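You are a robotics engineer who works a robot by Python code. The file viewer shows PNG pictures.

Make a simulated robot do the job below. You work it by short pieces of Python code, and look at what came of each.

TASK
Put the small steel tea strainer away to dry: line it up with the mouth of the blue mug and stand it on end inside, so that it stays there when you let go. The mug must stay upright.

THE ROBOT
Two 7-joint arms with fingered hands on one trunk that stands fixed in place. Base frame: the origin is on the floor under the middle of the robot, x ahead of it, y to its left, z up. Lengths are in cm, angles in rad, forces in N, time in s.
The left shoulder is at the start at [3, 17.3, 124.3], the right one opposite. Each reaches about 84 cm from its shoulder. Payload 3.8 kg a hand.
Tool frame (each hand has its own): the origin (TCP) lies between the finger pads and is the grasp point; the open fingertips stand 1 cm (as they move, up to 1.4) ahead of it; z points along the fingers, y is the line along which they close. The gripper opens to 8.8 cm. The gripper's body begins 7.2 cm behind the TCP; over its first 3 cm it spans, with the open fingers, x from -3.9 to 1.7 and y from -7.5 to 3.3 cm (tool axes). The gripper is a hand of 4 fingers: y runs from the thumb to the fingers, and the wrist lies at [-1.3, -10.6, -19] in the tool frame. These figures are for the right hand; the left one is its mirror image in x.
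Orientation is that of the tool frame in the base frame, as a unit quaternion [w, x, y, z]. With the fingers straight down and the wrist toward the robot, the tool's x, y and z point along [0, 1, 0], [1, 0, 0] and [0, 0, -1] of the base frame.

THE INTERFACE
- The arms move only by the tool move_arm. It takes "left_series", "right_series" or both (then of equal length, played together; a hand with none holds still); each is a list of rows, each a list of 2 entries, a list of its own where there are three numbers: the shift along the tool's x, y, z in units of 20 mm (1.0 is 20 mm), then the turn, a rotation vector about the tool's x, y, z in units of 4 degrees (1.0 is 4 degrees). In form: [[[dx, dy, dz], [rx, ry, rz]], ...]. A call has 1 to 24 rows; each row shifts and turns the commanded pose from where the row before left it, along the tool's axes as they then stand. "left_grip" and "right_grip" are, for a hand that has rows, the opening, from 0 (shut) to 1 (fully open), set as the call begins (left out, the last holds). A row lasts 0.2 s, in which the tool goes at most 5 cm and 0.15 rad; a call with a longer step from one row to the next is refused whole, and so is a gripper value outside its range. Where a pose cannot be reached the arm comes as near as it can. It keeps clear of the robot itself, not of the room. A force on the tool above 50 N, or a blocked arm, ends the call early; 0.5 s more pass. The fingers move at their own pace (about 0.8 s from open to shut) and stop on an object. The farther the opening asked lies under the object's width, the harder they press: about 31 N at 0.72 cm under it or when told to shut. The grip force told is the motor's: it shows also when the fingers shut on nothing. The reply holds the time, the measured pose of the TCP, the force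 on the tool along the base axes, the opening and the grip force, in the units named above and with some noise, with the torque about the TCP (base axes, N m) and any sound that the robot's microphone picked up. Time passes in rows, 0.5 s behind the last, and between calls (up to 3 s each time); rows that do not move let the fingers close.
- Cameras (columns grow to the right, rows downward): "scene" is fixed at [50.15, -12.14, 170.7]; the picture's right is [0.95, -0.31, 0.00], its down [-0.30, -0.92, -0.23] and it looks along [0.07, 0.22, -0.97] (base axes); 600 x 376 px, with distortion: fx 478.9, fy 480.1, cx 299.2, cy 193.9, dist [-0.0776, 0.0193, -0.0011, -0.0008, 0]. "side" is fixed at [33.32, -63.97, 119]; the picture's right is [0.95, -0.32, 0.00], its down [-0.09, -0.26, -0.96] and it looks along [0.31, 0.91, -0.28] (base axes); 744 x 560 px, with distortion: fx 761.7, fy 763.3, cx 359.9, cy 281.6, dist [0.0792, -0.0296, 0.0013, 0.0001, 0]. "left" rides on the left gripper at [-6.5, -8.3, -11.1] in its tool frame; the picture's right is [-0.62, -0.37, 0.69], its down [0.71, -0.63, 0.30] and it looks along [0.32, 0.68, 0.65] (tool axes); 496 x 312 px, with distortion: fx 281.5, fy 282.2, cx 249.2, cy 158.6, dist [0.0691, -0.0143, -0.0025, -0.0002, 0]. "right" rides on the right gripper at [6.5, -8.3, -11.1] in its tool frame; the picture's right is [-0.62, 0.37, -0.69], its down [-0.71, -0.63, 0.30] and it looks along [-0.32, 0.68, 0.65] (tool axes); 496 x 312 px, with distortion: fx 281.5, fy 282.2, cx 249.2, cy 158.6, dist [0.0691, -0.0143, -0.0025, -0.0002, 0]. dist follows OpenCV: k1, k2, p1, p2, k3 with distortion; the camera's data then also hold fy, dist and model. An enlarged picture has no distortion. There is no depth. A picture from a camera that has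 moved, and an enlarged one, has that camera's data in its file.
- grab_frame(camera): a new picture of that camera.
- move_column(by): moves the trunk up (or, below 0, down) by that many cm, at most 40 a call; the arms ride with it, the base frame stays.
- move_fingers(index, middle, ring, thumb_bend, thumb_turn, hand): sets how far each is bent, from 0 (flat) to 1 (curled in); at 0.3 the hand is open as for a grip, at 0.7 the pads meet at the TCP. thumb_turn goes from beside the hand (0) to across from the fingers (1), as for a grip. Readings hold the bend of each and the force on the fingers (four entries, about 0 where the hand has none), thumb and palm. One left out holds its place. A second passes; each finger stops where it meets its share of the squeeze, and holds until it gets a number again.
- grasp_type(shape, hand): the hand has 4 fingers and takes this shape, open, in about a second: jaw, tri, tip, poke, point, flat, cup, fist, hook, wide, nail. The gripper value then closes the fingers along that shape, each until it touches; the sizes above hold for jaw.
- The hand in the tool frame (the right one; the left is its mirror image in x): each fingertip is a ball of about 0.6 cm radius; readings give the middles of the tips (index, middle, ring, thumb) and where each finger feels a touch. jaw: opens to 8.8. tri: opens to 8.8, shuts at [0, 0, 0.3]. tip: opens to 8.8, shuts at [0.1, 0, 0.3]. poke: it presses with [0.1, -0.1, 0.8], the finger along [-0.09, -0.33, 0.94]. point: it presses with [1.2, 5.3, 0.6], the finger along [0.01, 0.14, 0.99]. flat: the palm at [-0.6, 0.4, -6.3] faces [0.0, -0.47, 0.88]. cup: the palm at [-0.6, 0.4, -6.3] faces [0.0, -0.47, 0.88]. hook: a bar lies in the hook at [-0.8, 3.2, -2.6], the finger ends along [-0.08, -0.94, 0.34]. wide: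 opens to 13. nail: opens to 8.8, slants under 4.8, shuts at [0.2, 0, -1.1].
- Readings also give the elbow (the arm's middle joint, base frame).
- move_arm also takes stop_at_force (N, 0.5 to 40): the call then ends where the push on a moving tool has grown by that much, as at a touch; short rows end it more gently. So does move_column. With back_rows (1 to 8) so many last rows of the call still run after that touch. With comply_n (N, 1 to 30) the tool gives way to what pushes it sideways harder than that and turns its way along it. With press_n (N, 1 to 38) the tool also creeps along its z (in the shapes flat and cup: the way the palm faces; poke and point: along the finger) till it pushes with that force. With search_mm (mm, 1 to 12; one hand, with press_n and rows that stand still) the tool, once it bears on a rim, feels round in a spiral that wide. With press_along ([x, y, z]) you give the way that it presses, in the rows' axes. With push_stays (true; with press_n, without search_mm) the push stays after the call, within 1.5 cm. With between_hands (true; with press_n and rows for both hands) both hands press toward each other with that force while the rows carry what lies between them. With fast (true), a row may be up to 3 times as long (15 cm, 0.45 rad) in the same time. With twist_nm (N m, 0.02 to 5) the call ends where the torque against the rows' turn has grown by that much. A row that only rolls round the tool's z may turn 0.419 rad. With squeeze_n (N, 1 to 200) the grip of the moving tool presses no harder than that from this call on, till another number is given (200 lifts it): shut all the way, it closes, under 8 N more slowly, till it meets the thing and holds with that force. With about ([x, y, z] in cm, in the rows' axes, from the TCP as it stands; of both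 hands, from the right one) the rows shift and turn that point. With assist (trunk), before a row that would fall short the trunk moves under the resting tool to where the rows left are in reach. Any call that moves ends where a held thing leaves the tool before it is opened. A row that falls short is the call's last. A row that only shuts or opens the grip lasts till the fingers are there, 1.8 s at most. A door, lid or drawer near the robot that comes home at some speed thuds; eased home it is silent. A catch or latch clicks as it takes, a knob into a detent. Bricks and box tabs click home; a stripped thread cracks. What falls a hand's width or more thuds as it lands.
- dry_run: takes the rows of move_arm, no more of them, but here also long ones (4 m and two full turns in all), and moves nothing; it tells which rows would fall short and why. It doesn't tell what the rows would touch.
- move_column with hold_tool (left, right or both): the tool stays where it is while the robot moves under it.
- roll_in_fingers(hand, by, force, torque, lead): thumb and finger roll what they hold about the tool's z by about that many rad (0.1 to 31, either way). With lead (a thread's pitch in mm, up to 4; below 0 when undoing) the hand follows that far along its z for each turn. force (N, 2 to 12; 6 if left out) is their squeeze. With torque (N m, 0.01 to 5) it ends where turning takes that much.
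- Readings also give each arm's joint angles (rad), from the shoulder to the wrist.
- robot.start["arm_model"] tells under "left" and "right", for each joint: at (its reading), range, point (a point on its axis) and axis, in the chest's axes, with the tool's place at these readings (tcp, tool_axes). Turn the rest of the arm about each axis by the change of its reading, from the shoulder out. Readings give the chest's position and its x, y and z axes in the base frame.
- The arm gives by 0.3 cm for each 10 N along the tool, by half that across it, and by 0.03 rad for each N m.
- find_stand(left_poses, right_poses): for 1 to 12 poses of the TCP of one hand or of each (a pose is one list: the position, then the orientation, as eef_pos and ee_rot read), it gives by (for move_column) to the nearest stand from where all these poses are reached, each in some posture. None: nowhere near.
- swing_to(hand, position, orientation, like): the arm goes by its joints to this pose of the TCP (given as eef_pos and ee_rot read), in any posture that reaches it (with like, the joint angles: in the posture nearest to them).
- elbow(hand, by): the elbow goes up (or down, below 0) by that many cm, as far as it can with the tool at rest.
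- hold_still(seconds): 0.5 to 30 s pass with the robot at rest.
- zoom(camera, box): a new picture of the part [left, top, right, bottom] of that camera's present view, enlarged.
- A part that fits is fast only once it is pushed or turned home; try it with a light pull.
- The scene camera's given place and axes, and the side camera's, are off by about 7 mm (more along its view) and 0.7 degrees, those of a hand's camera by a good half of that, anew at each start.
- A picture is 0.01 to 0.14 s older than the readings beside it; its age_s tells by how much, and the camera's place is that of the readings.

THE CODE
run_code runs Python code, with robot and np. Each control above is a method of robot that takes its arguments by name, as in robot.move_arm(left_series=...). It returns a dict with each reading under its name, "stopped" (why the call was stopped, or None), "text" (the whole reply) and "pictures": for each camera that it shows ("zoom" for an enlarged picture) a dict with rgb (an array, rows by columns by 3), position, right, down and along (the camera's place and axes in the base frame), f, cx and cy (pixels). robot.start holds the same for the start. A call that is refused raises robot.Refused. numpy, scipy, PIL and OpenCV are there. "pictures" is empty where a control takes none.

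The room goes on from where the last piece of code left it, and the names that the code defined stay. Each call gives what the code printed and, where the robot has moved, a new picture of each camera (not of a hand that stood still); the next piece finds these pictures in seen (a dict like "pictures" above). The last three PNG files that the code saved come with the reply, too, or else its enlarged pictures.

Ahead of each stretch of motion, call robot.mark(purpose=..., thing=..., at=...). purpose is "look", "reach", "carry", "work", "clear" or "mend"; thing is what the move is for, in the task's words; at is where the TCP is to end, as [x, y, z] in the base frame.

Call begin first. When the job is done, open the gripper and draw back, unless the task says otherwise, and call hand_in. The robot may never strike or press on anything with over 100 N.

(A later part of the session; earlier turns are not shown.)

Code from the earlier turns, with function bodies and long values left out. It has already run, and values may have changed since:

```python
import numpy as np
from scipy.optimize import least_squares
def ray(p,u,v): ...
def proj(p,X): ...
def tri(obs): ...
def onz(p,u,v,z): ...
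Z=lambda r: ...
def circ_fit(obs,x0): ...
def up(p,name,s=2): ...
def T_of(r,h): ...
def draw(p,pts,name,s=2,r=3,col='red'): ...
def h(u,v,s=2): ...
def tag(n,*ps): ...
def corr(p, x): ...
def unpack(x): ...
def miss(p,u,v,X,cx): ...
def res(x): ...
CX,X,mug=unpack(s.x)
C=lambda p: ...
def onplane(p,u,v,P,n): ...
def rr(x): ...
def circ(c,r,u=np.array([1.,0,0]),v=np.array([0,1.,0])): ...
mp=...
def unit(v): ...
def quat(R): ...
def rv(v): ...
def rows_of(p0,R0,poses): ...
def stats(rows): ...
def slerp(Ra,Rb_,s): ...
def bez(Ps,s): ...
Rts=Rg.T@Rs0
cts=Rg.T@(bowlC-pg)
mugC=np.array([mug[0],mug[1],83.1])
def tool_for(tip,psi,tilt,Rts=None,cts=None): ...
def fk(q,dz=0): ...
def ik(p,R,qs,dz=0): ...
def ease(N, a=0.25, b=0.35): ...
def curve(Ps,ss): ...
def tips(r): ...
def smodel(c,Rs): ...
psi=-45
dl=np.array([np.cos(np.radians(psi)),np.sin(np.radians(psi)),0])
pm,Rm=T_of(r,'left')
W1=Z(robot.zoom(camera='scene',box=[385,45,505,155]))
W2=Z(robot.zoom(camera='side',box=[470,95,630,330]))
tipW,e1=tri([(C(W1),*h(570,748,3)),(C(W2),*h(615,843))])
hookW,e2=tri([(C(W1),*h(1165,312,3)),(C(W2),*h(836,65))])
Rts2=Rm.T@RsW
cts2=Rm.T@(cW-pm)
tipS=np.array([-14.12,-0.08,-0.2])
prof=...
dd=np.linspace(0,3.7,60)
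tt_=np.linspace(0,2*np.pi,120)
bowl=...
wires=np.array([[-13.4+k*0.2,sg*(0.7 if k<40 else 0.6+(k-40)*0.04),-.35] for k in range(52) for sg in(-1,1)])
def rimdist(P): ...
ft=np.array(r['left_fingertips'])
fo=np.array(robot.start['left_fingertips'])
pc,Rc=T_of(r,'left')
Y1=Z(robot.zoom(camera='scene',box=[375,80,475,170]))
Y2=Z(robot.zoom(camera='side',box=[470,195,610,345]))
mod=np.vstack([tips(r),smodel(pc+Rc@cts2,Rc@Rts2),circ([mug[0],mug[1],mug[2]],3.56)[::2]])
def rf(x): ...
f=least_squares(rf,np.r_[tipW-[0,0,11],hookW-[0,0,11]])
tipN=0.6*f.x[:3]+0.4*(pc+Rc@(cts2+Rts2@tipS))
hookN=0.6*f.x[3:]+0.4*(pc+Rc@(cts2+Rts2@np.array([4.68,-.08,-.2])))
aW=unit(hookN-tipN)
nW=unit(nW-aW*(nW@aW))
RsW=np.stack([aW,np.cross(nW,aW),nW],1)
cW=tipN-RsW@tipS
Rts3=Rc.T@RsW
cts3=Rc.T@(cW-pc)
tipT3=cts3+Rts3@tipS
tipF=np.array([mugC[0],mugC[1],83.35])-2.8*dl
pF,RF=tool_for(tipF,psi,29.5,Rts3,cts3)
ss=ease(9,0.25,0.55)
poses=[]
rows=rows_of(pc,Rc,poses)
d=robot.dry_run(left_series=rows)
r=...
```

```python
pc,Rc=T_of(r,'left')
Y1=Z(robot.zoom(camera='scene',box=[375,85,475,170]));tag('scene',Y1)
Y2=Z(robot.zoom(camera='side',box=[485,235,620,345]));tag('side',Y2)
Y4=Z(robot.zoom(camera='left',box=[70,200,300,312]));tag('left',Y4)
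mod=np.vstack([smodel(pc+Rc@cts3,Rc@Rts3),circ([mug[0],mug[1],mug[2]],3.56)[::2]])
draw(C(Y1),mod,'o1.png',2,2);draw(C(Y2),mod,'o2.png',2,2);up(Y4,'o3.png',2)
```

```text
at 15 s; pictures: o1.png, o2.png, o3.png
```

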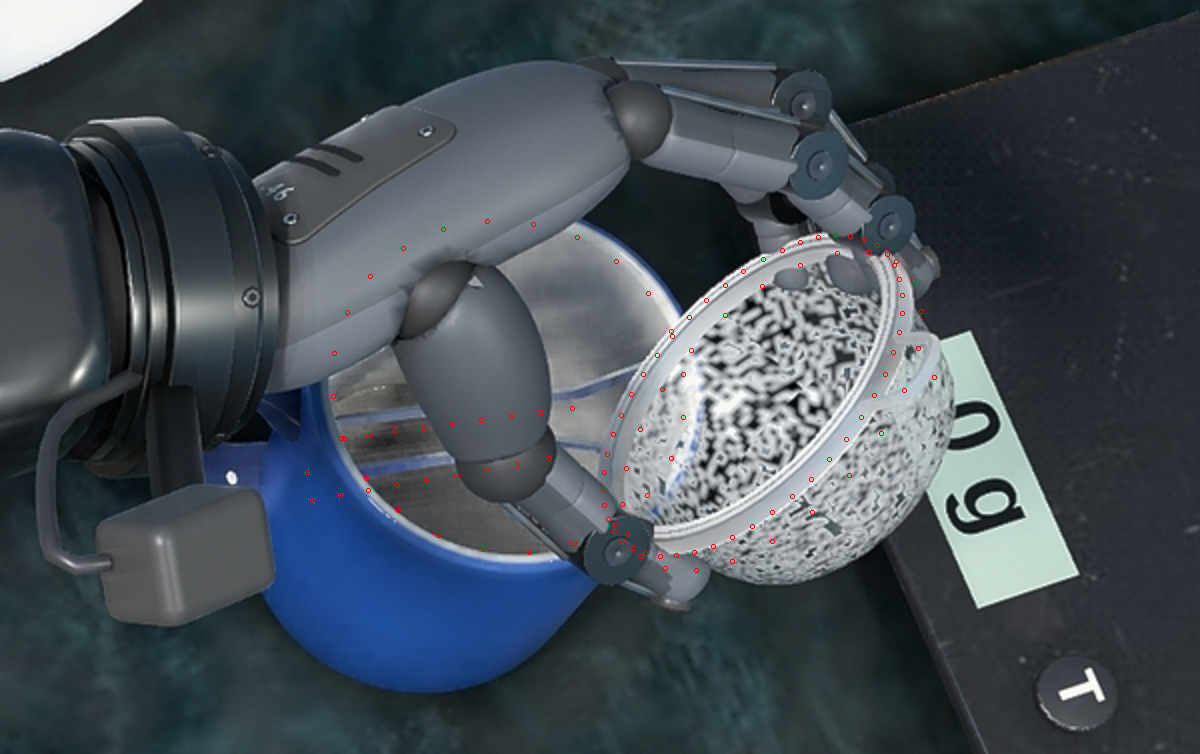

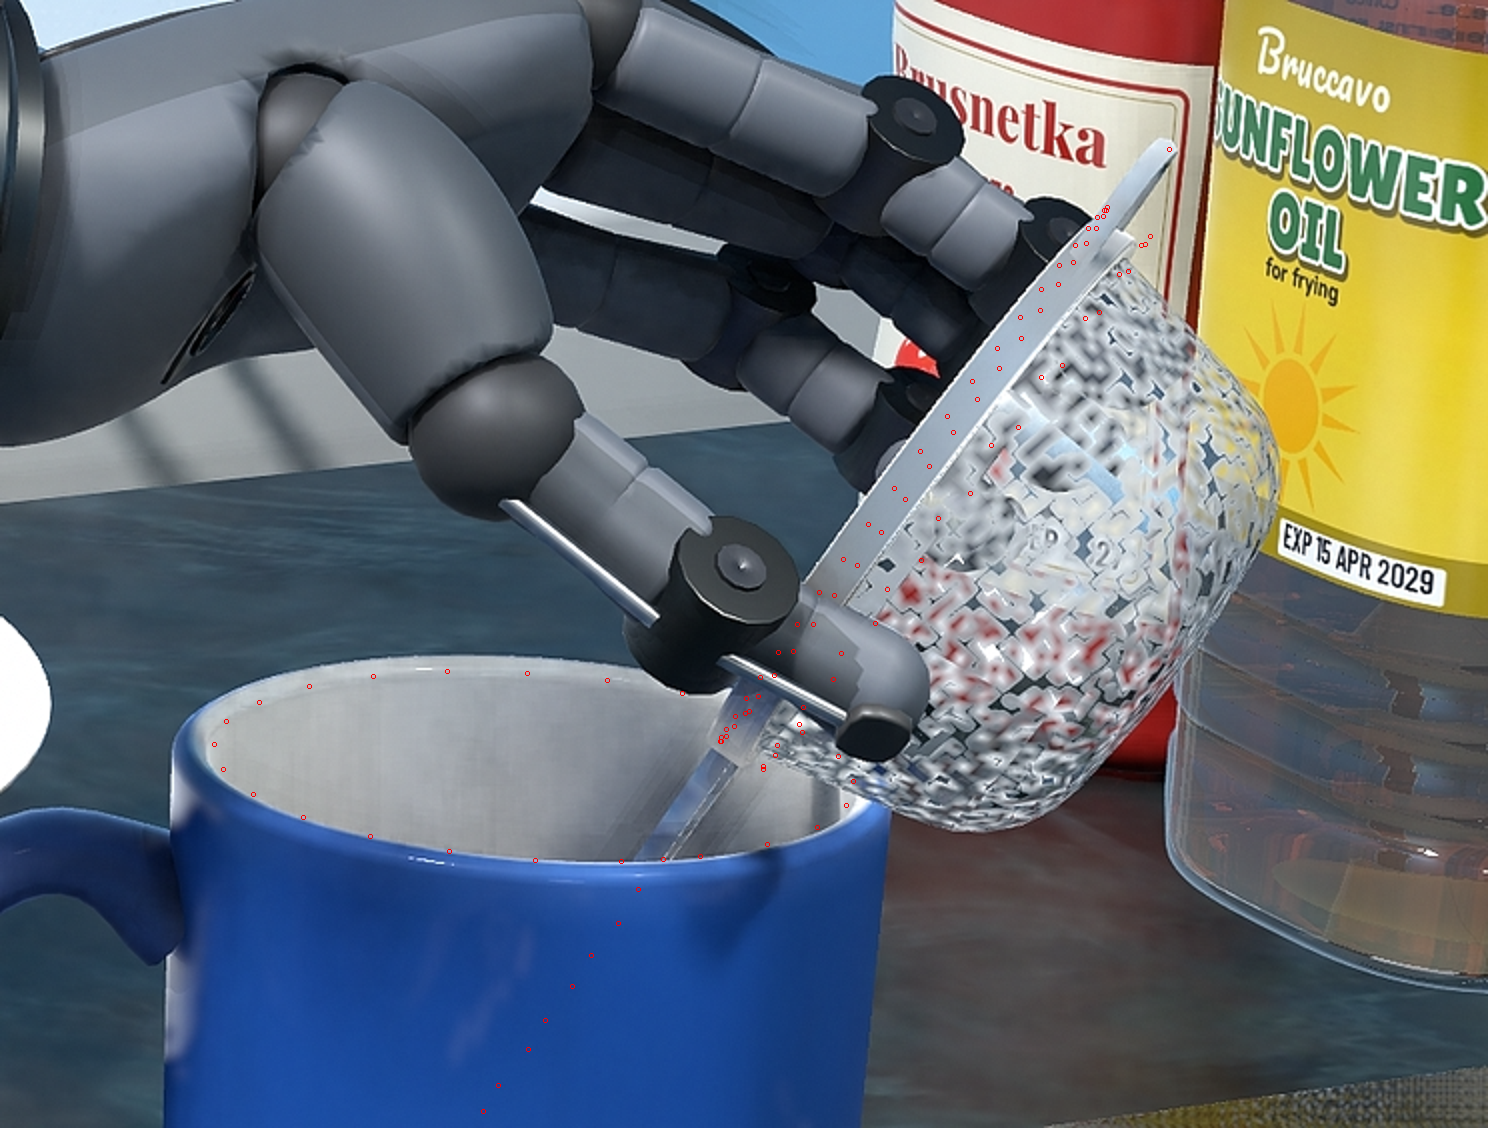

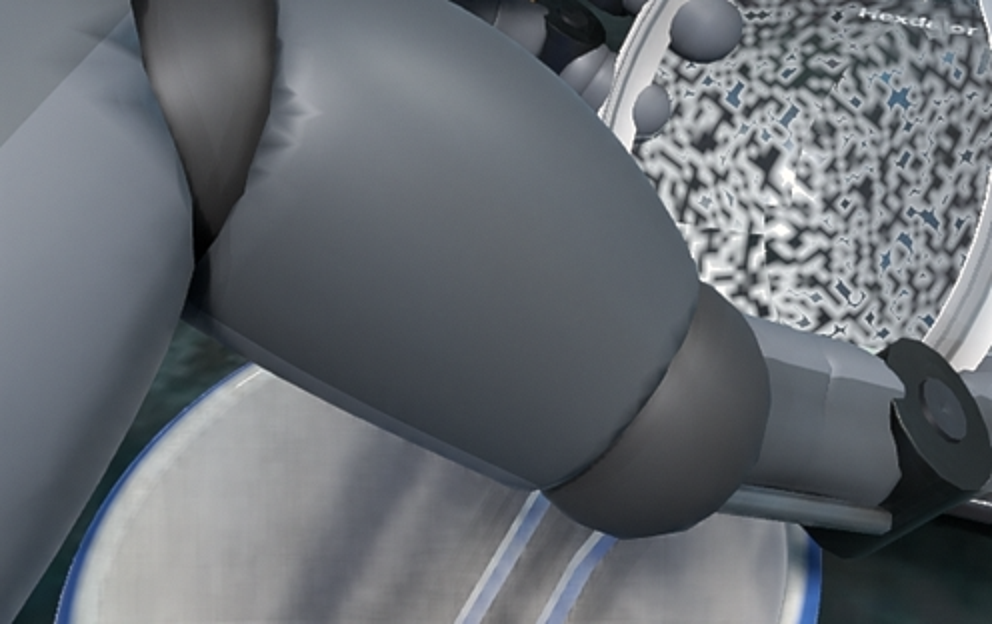

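```python
pOut=pF-9*RF[:,2]+np.array([-5,0,5.])
robot.mark(purpose='clear',thing='small steel tea strainer',at=[float(v) for v in pOut])
r=robot.move_arm(left_series=[[[0,0,0],[0,0,0]]],left_grip=1.0);print(r['text'])
Y1=Z(robot.zoom(camera='scene',box=[375,85,475,170]));tag('scene',Y1)
Y2=Z(robot.zoom(camera='side',box=[485,235,620,345]));tag('side',Y2)
draw(C(Y1),mod,'o1.png',2,2);draw(C(Y2),mod,'o2.png',2,2)
```

```text
t: 16.2
left_eef_pos: [82.43, 6.83, 95.01]
left_ee_rot: [0.489, 0.451, 0.738, -0.115]
left_ft_force: [0.2, 0.0, 0.5]
left_mean force: [-0.21, -0.16, -0.32]
left_torque: [-0.02, -0.01, -0.02]
left_finger_gap: 8.78
left_gripper_force: 0.1
left_shape: jaw
left_bend: [0.3, 0.3, 0.3, 0.33, 0.97]
left_finger forces: [0.0, 0.0, 0.0, 0.0, 0.0, 0.1]
left_fingertips: [[-0.5, 4.93, 0.17], [0.82, 5.03, 0.33], [2.46, 5.07, 0.04], [0.0, -4.94, 0.09]]
left_joint angles: [-0.073, 1.48, -0.25, 0.681, -0.236, -0.332, 1.115]
left_elbow: [35.35, 15.79, 113.48]
right_eef_pos: [46.36, -17.97, 97.91]
right_ee_rot: [0.0, 0.707, 0.707, 0.0]
right_ft_force: [0.1, 0.0, -0.8]
right_mean force: [0.0, 0.04, 0.1]
right_torque: [0.0, 0.05, -0.03]
right_finger_gap: 8.79
right_gripper_force: 0.0
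right_shape: jaw
right_bend: [0.3, 0.3, 0.3, 0.3, 0.97]
right_finger forces: [0.0, 0.1, 0.0, 0.0, 0.1, 0.0]
right_fingertips: [[0.54, 4.93, 0.29], [-0.93, 4.99, 0.27], [-2.34, 4.96, 0.02], [0.02, -5.0, 0.11]]
right_joint angles: [-0.07, 0.389, -0.096, 2.26, -2.21, 0.297, 2.023]
right_elbow: [18.51, -26.35, 140.25]
left joints allow a turn about the tool's z of: [0.349, -0.698]
trunk travel left (down, up): [-14.1, 44.9]
chest position: [0.17, 0.04, 113.47]
chest axes: [[1.0, 0.0, -0.0003], [0.0, 1.0, 0.0], [0.0003, 0.0, 1.0]]
at 16 s; pictures: scene, left, side, o1.png, o2.png
```

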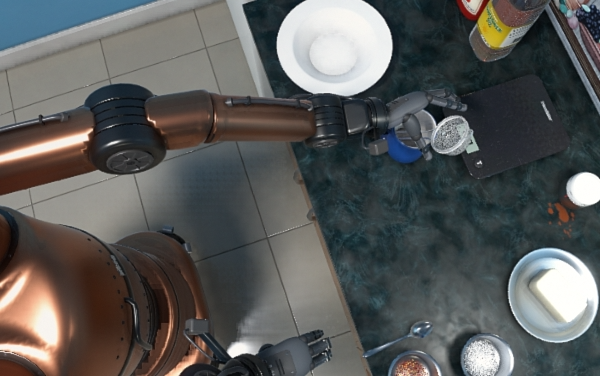

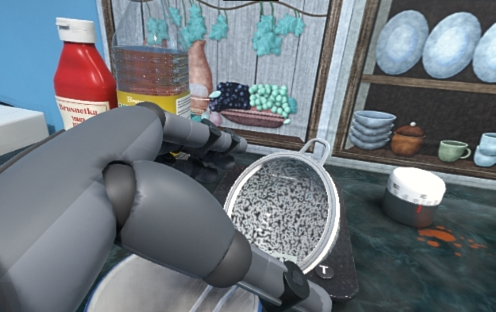

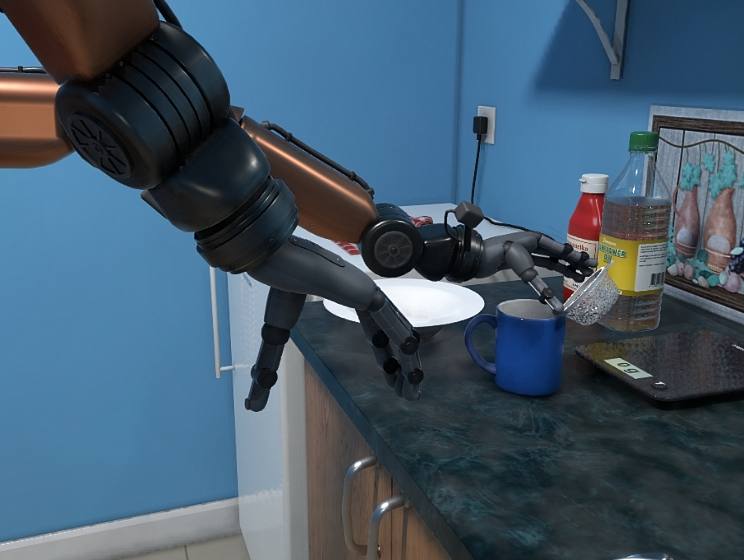

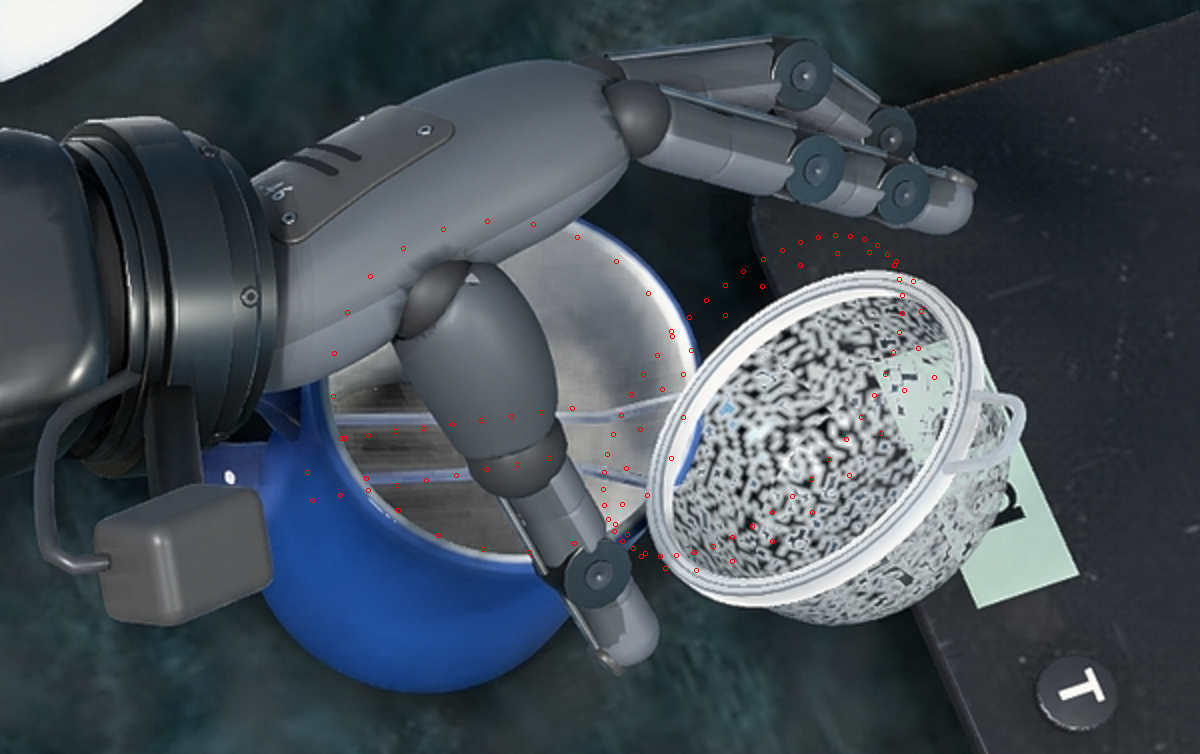

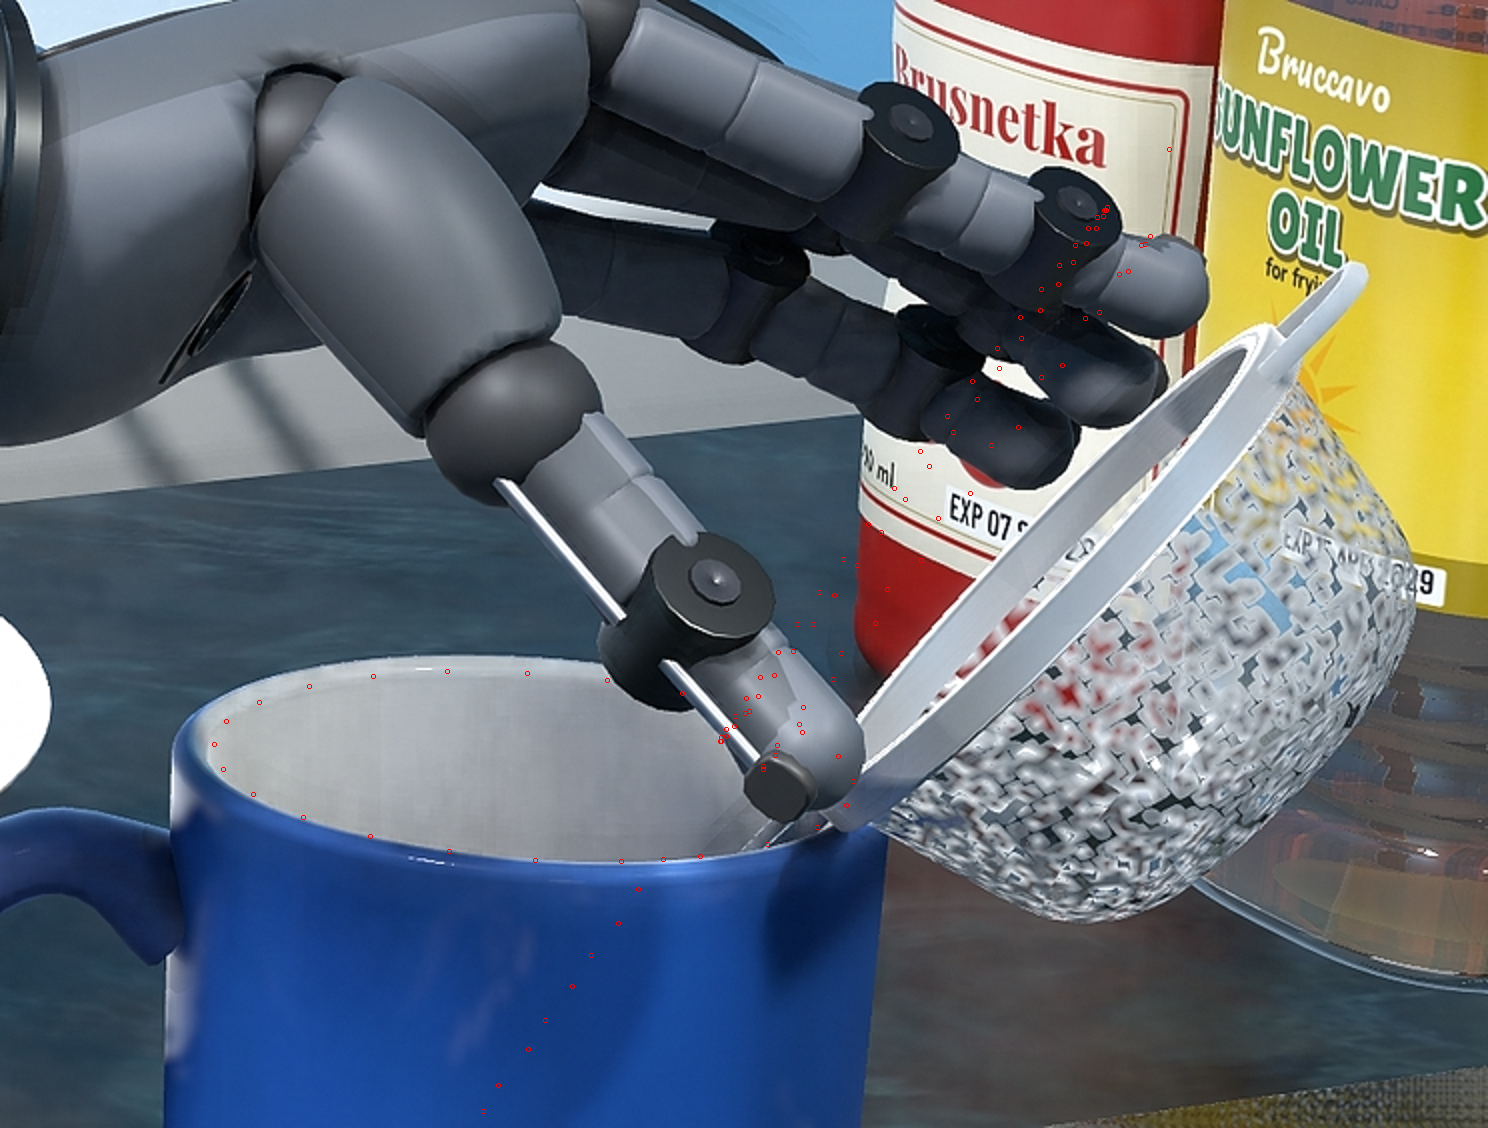

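```python
def fit_strainer(obs_pts,obs_ring,obs_wire,c0,R0):
    def rs(x):
        c=c0+x[:3];R=R0@rv(x[3:]);out=[]
        for p,(u,v),loc in obs_pts: out+=list(miss(p,u,v,c+R@np.array(loc),CX))
        dense=np.linspace(0,2*np.pi,720)
        for p,uvs,rad,dep in obs_ring:
            Q=c+np.stack([rad*np.cos(dense),rad*np.sin(dense),-dep+0*dense],1)@R.T
            for u,v in uvs:
                o,d=ray(C(p),u,v);out.append(np.linalg.norm(np.cross(Q-o,d),axis=1).min())
        for p,(u,v),sg in obs_wire:
            a=c+R@np.array([-13.4,-.08+sg*.8,-.2]);b=c+R@np.array([-5.6,-.08+sg*.6,-.2]);o,d=ray(C(p),u,v)
            out.append((a-o)@unit(np.cross(d,b-a)))
        return out
    f=least_squares(rs,np.zeros(6)+1e-3);return c0+f.x[:3],R0@rv(f.x[3:]),f.fun
pq,Rq=tool_for(tipF,psi-5,39,Rts3,cts3)
cS,RS,fun=fit_strainer([(Y1,h(1017,440),[4.68,-.08,-.2]),(Y2,h(1354,274),[4.68,-.08,-.2])],
  [(Y1,[h(*a) for a in [(652,500),(700,365),(780,298),(870,270),(945,300),(974,370),(930,490),(830,575),(750,595),(680,570)]],3.6,0),
   (Y2,[h(*a) for a in [(1000,562),(1130,425),(1250,326),(1150,518),(1000,665),(900,690)]],3.6,0)],
  [(Y1,h(360,419),1),(Y1,h(580,418),1),(Y1,h(380,478),-1),(Y1,h(590,475),-1)],pq+Rq@cts3,Rq@Rts3)
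print(np.round(fun,2));tS=cS+RS@tipS
print('tip',tS,'radial',np.hypot(*(tS-mugC)[:2]),'tilt',np.degrees(np.arccos(RS[2,0])),'dir',np.degrees(np.arctan2(RS[1,0],RS[0,0])),'centre',cS,RS)
print('bowl/rim',rimdist(cS+bowl@RS.T).min(),'wire',rimdist((cS+wires@RS.T)[80:]).min())
mod2=np.vstack([smodel(cS,RS),circ([mug[0],mug[1],mug[2]],3.56)[::2]])
draw(C(Y1),mod2,'o1.png',2,2);draw(C(Y2),mod2,'o2.png',2,2)
Y3=Z(robot.zoom(camera='left',box=[80,130,350,312]));tag('left',Y3);draw(C(Y3),mod2,'o3.png',3,2)
```

```text
[-0.03 -0.05 -0.01  0.1   0.    0.1   0.04  0.02  0.11  0.01  0.01  0.03
  0.07  0.05  0.01  0.01  0.    0.08  0.03  0.08 -0.02  0.02  0.04 -0.08]
tip [77.24 12.3  83.44] radial 3.0084095749472044 tilt 37.46585449823085 dir -45.73152237159317 centre [83.17  6.31 94.77] [[ 0.42  0.66 -0.62]
 [-0.44  0.75  0.5 ]
 [ 0.79  0.06  0.61]]
bowl/rim -0.21324770373258398 wire -0.1990432006865295
at 16 s; pictures: o1.png, o2.png, o3.png
```

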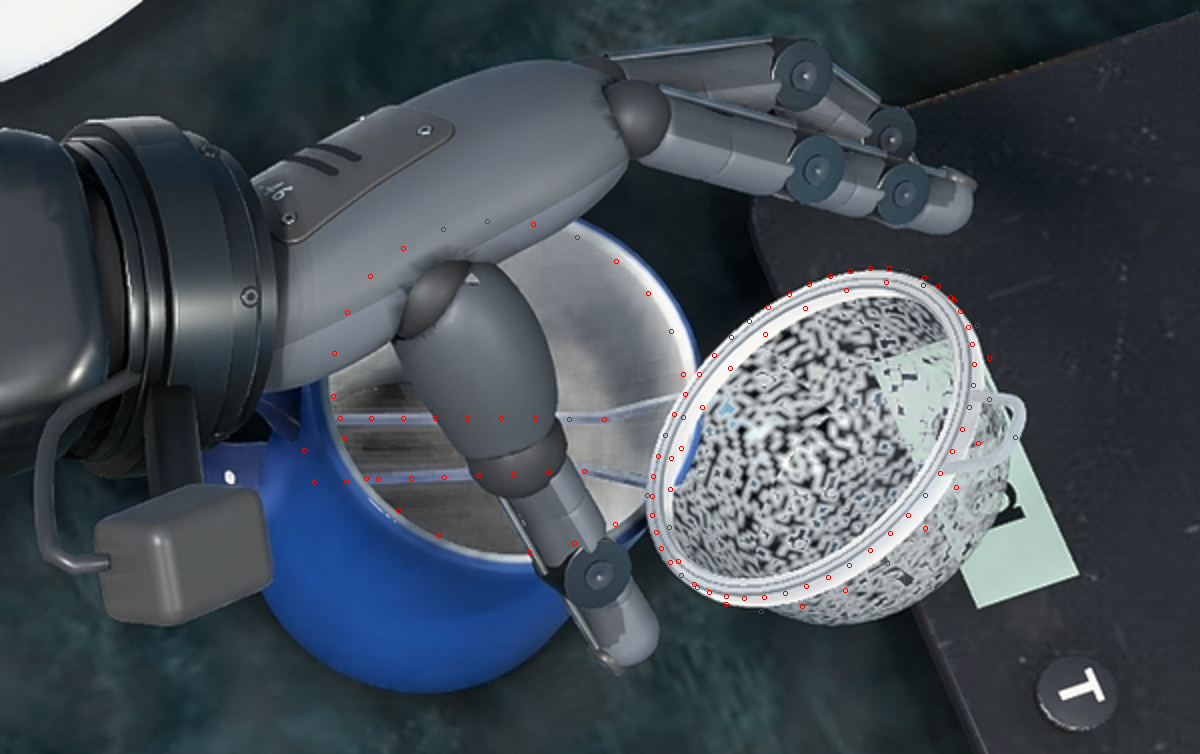

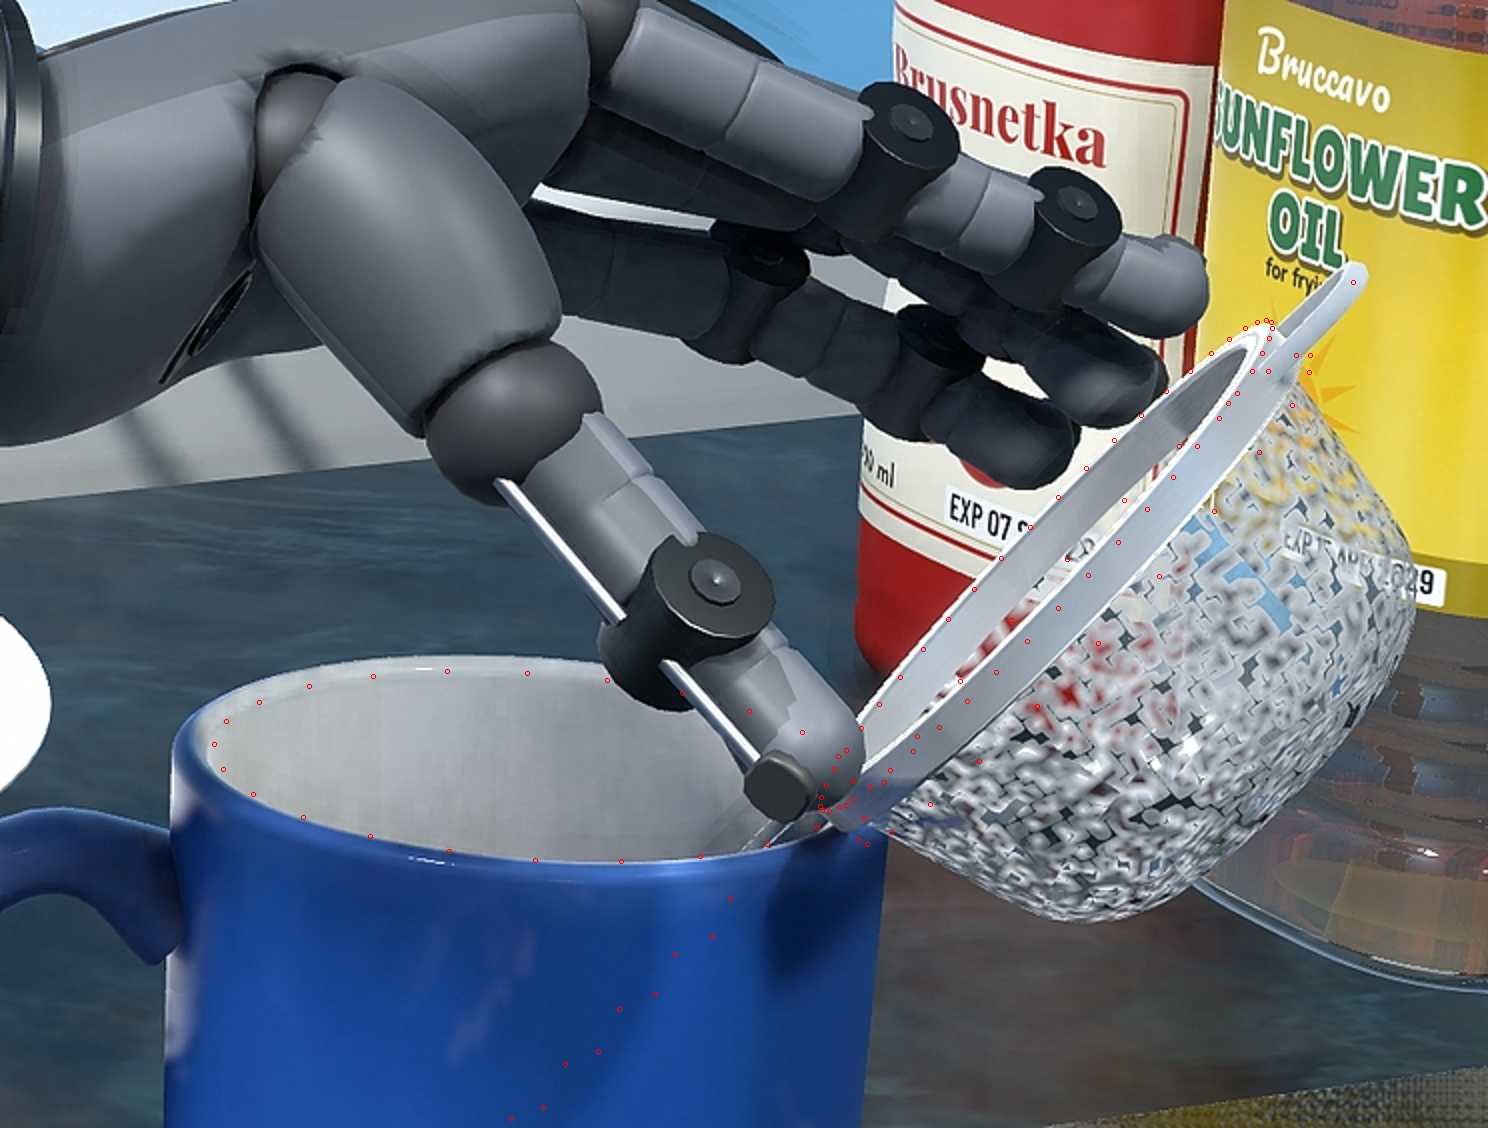

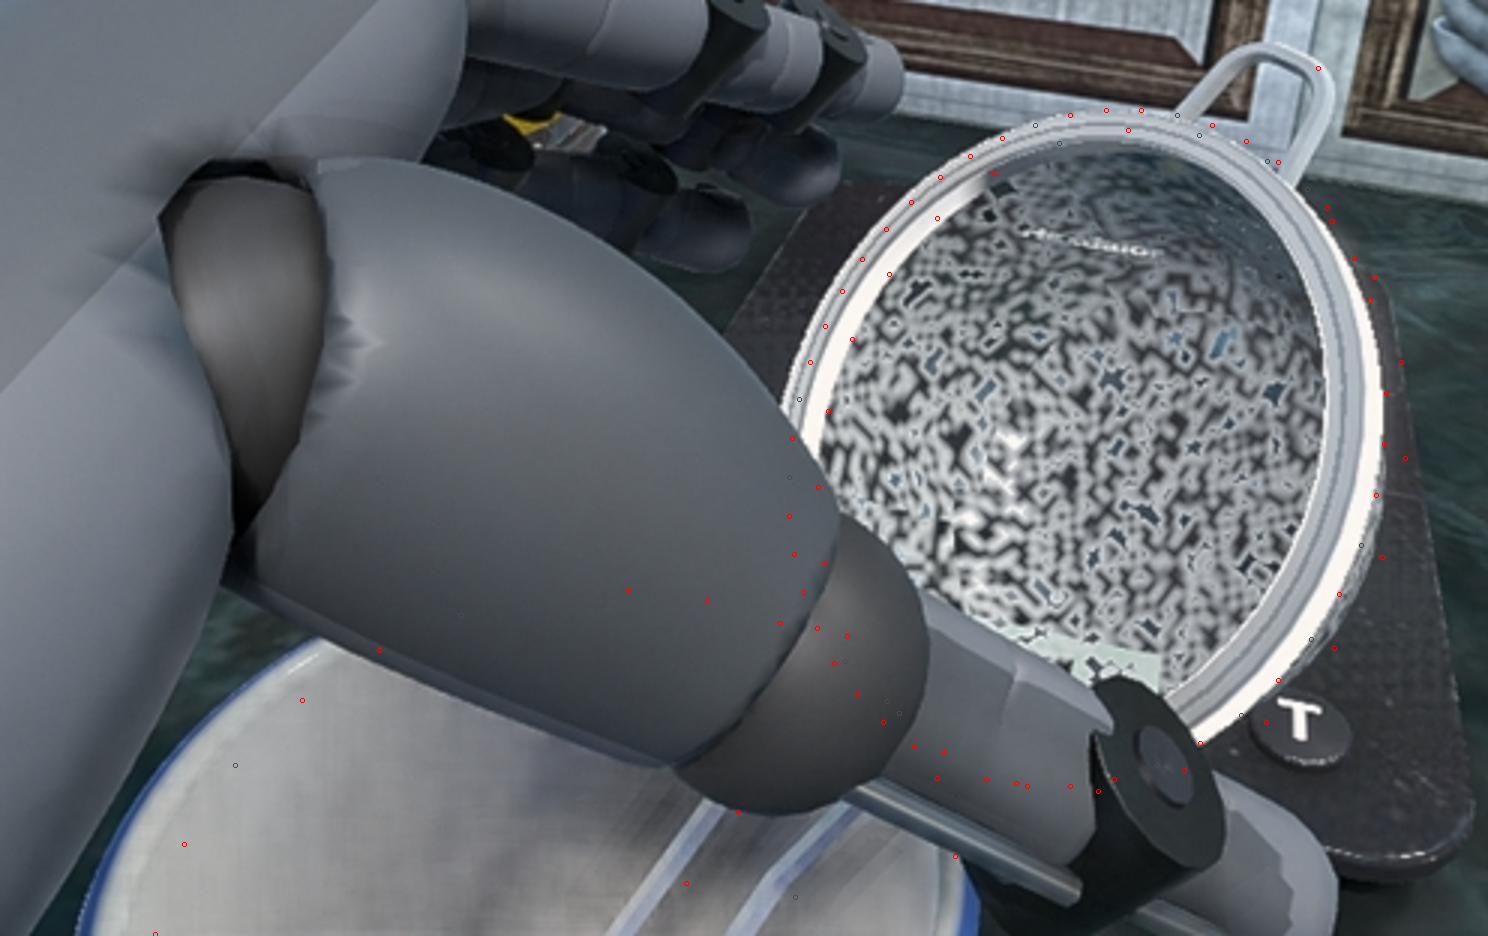

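```python
ss=ease(8,0.35,0.35)
ps=curve([pF,pF-6*RF[:,2]+[0,0,0.8],pOut],ss)
rows=rows_of(pF,RF,[(p,RF) for p in ps]);d=robot.dry_run(left_series=rows);print(d['text'])
if 'every row is in reach' in d['text']:
    robot.mark(purpose='clear',thing='small steel tea strainer',at=[float(v) for v in pOut])
    r=robot.move_arm(left_series=rows);print(r['text'])
Y1=Z(robot.zoom(camera='scene',box=[365,90,480,175]));tag('scene',Y1)
Y2=Z(robot.zoom(camera='side',box=[455,245,640,410]));tag('side',Y2)
mod3=np.vstack([smodel(cS,RS),mp[:48:2],mp[96:144:2]])
draw(C(Y1),mod3,'o1.png',2,2);draw(C(Y2),mod3,'o2.png',2,2)
```

```text
every row is in reach
left fingertips at the last pose, as now bent (base frame): [[76.0, 14.8, 106.1], [75.9, 15.5, 104.9], [75.6, 16.6, 103.9], [68.0, 9.5, 103.1]]
t: 18.2
left_eef_pos: [71.89, 12.47, 104.48]
left_ee_rot: [0.486, 0.453, 0.738, -0.117]
left_ft_force: [0.0, -0.1, 0.6]
left_torque: [0.02, 0.03, -0.02]
left_finger_gap: 8.78
left_gripper_force: 0.0
left_shape: jaw
left_bend: [0.3, 0.3, 0.3, 0.33, 0.97]
left_finger forces: [0.0, 0.0, 0.1, 0.1, 0.0, 0.0]
left_fingertips: [[-0.5, 4.93, 0.17], [0.82, 5.03, 0.33], [2.46, 5.07, 0.04], [0.0, -4.94, 0.09]]
left_joint angles: [-0.152, 0.899, -0.3, 1.567, -0.267, -0.639, 1.068]
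left_elbow: [30.27, 20.37, 131.09]
right_eef_pos: [46.35, -17.97, 97.92]
right_ee_rot: [0.0, 0.707, 0.707, 0.0]
right_ft_force: [0.1, 0.6, 0.4]
right_torque: [0.01, -0.01, -0.04]
right_finger_gap: 8.79
right_gripper_force: 0.2
right_shape: jaw
right_bend: [0.3, 0.3, 0.3, 0.3, 0.97]
right_finger forces: [0.0, 0.0, 0.0, 0.0, 0.0, 0.1]
right_fingertips: [[0.54, 4.93, 0.29], [-0.93, 4.99, 0.27], [-2.34, 4.96, 0.02], [0.02, -5.0, 0.11]]
right_joint angles: [-0.072, 0.389, -0.096, 2.26, -2.206, 0.297, 2.019]
right_elbow: [18.51, -26.35, 140.25]
left joints allow a turn about the tool's z of: [1.92, -1.92]
trunk travel left (down, up): [-14.1, 44.9]
chest position: [0.16, 0.04, 113.43]
chest axes: [[1.0, 0.0, -0.0003], [0.0, 1.0, 0.0], [0.0003, 0.0, 1.0]]
at 18 s; pictures: scene, left, side, o1.png, o2.png
```

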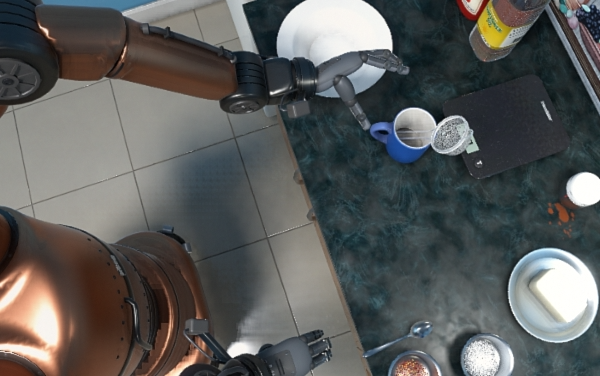

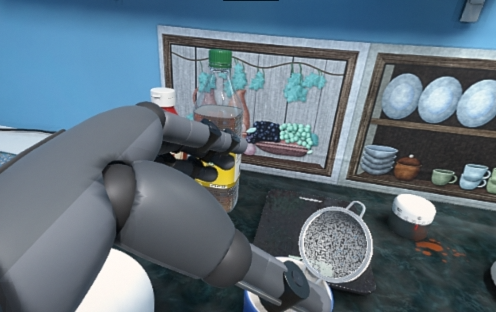

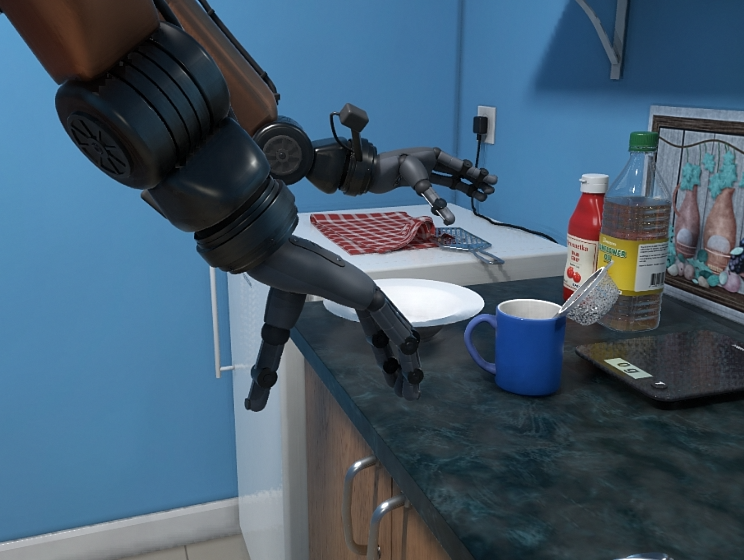

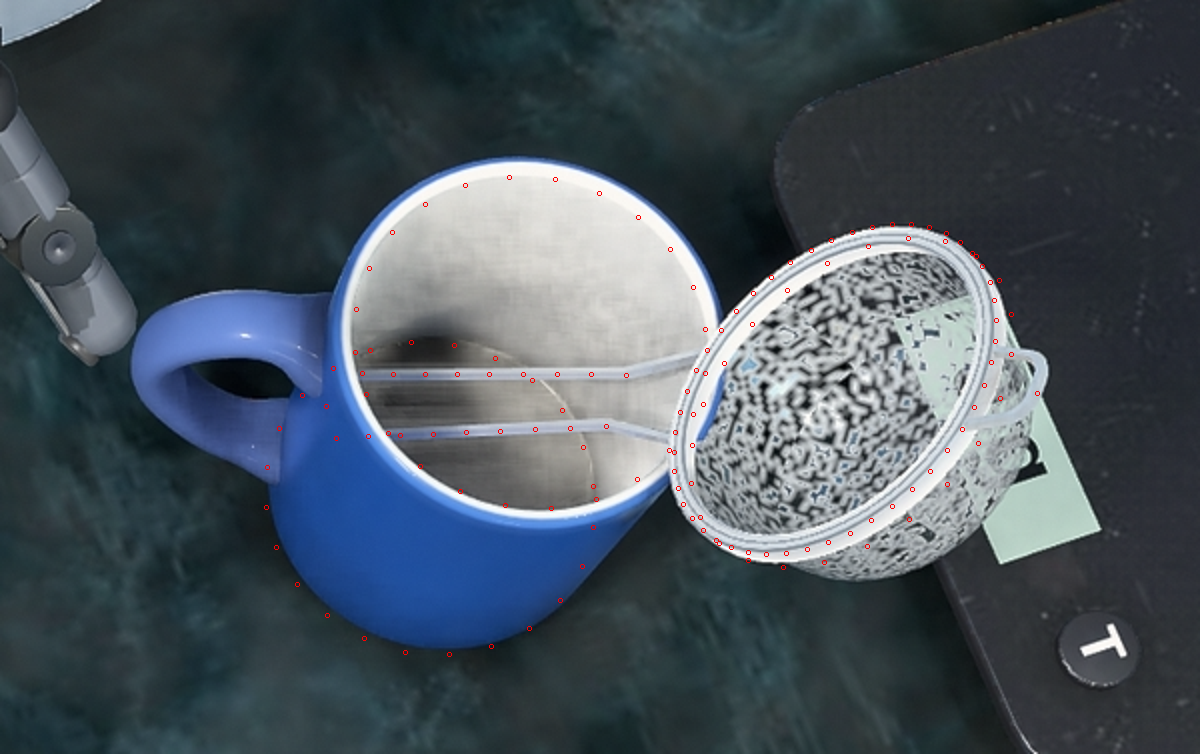

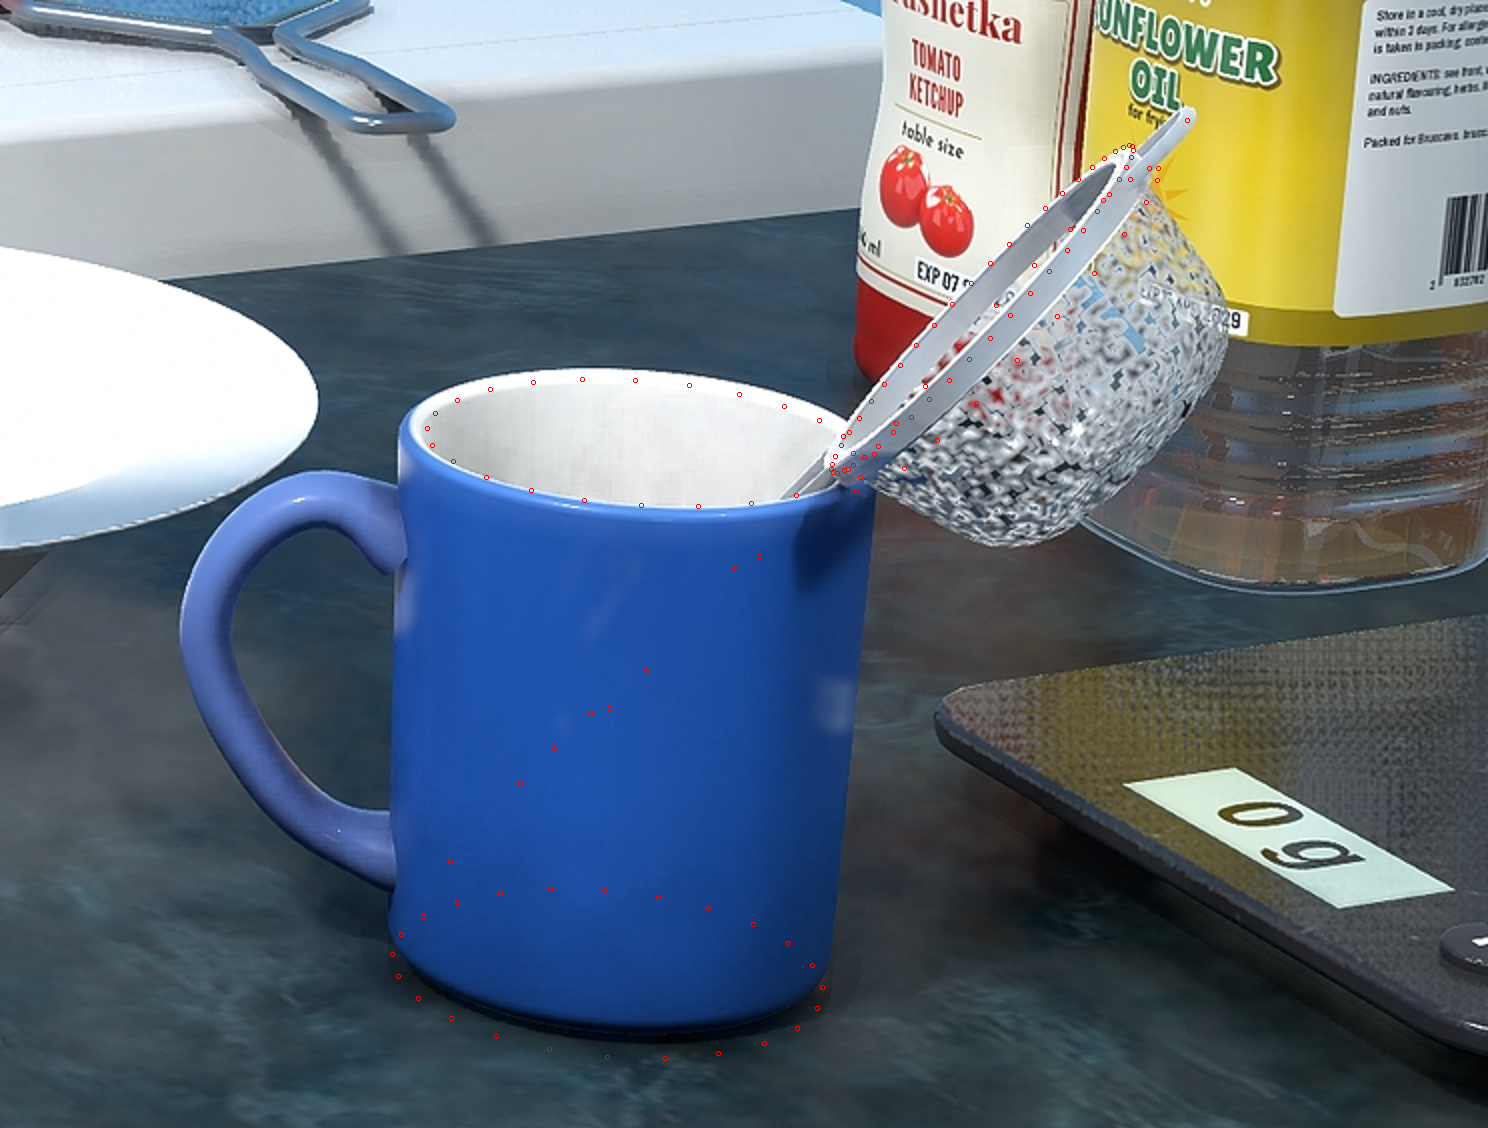

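Request:
hand_in()

```text
Handed in.
```

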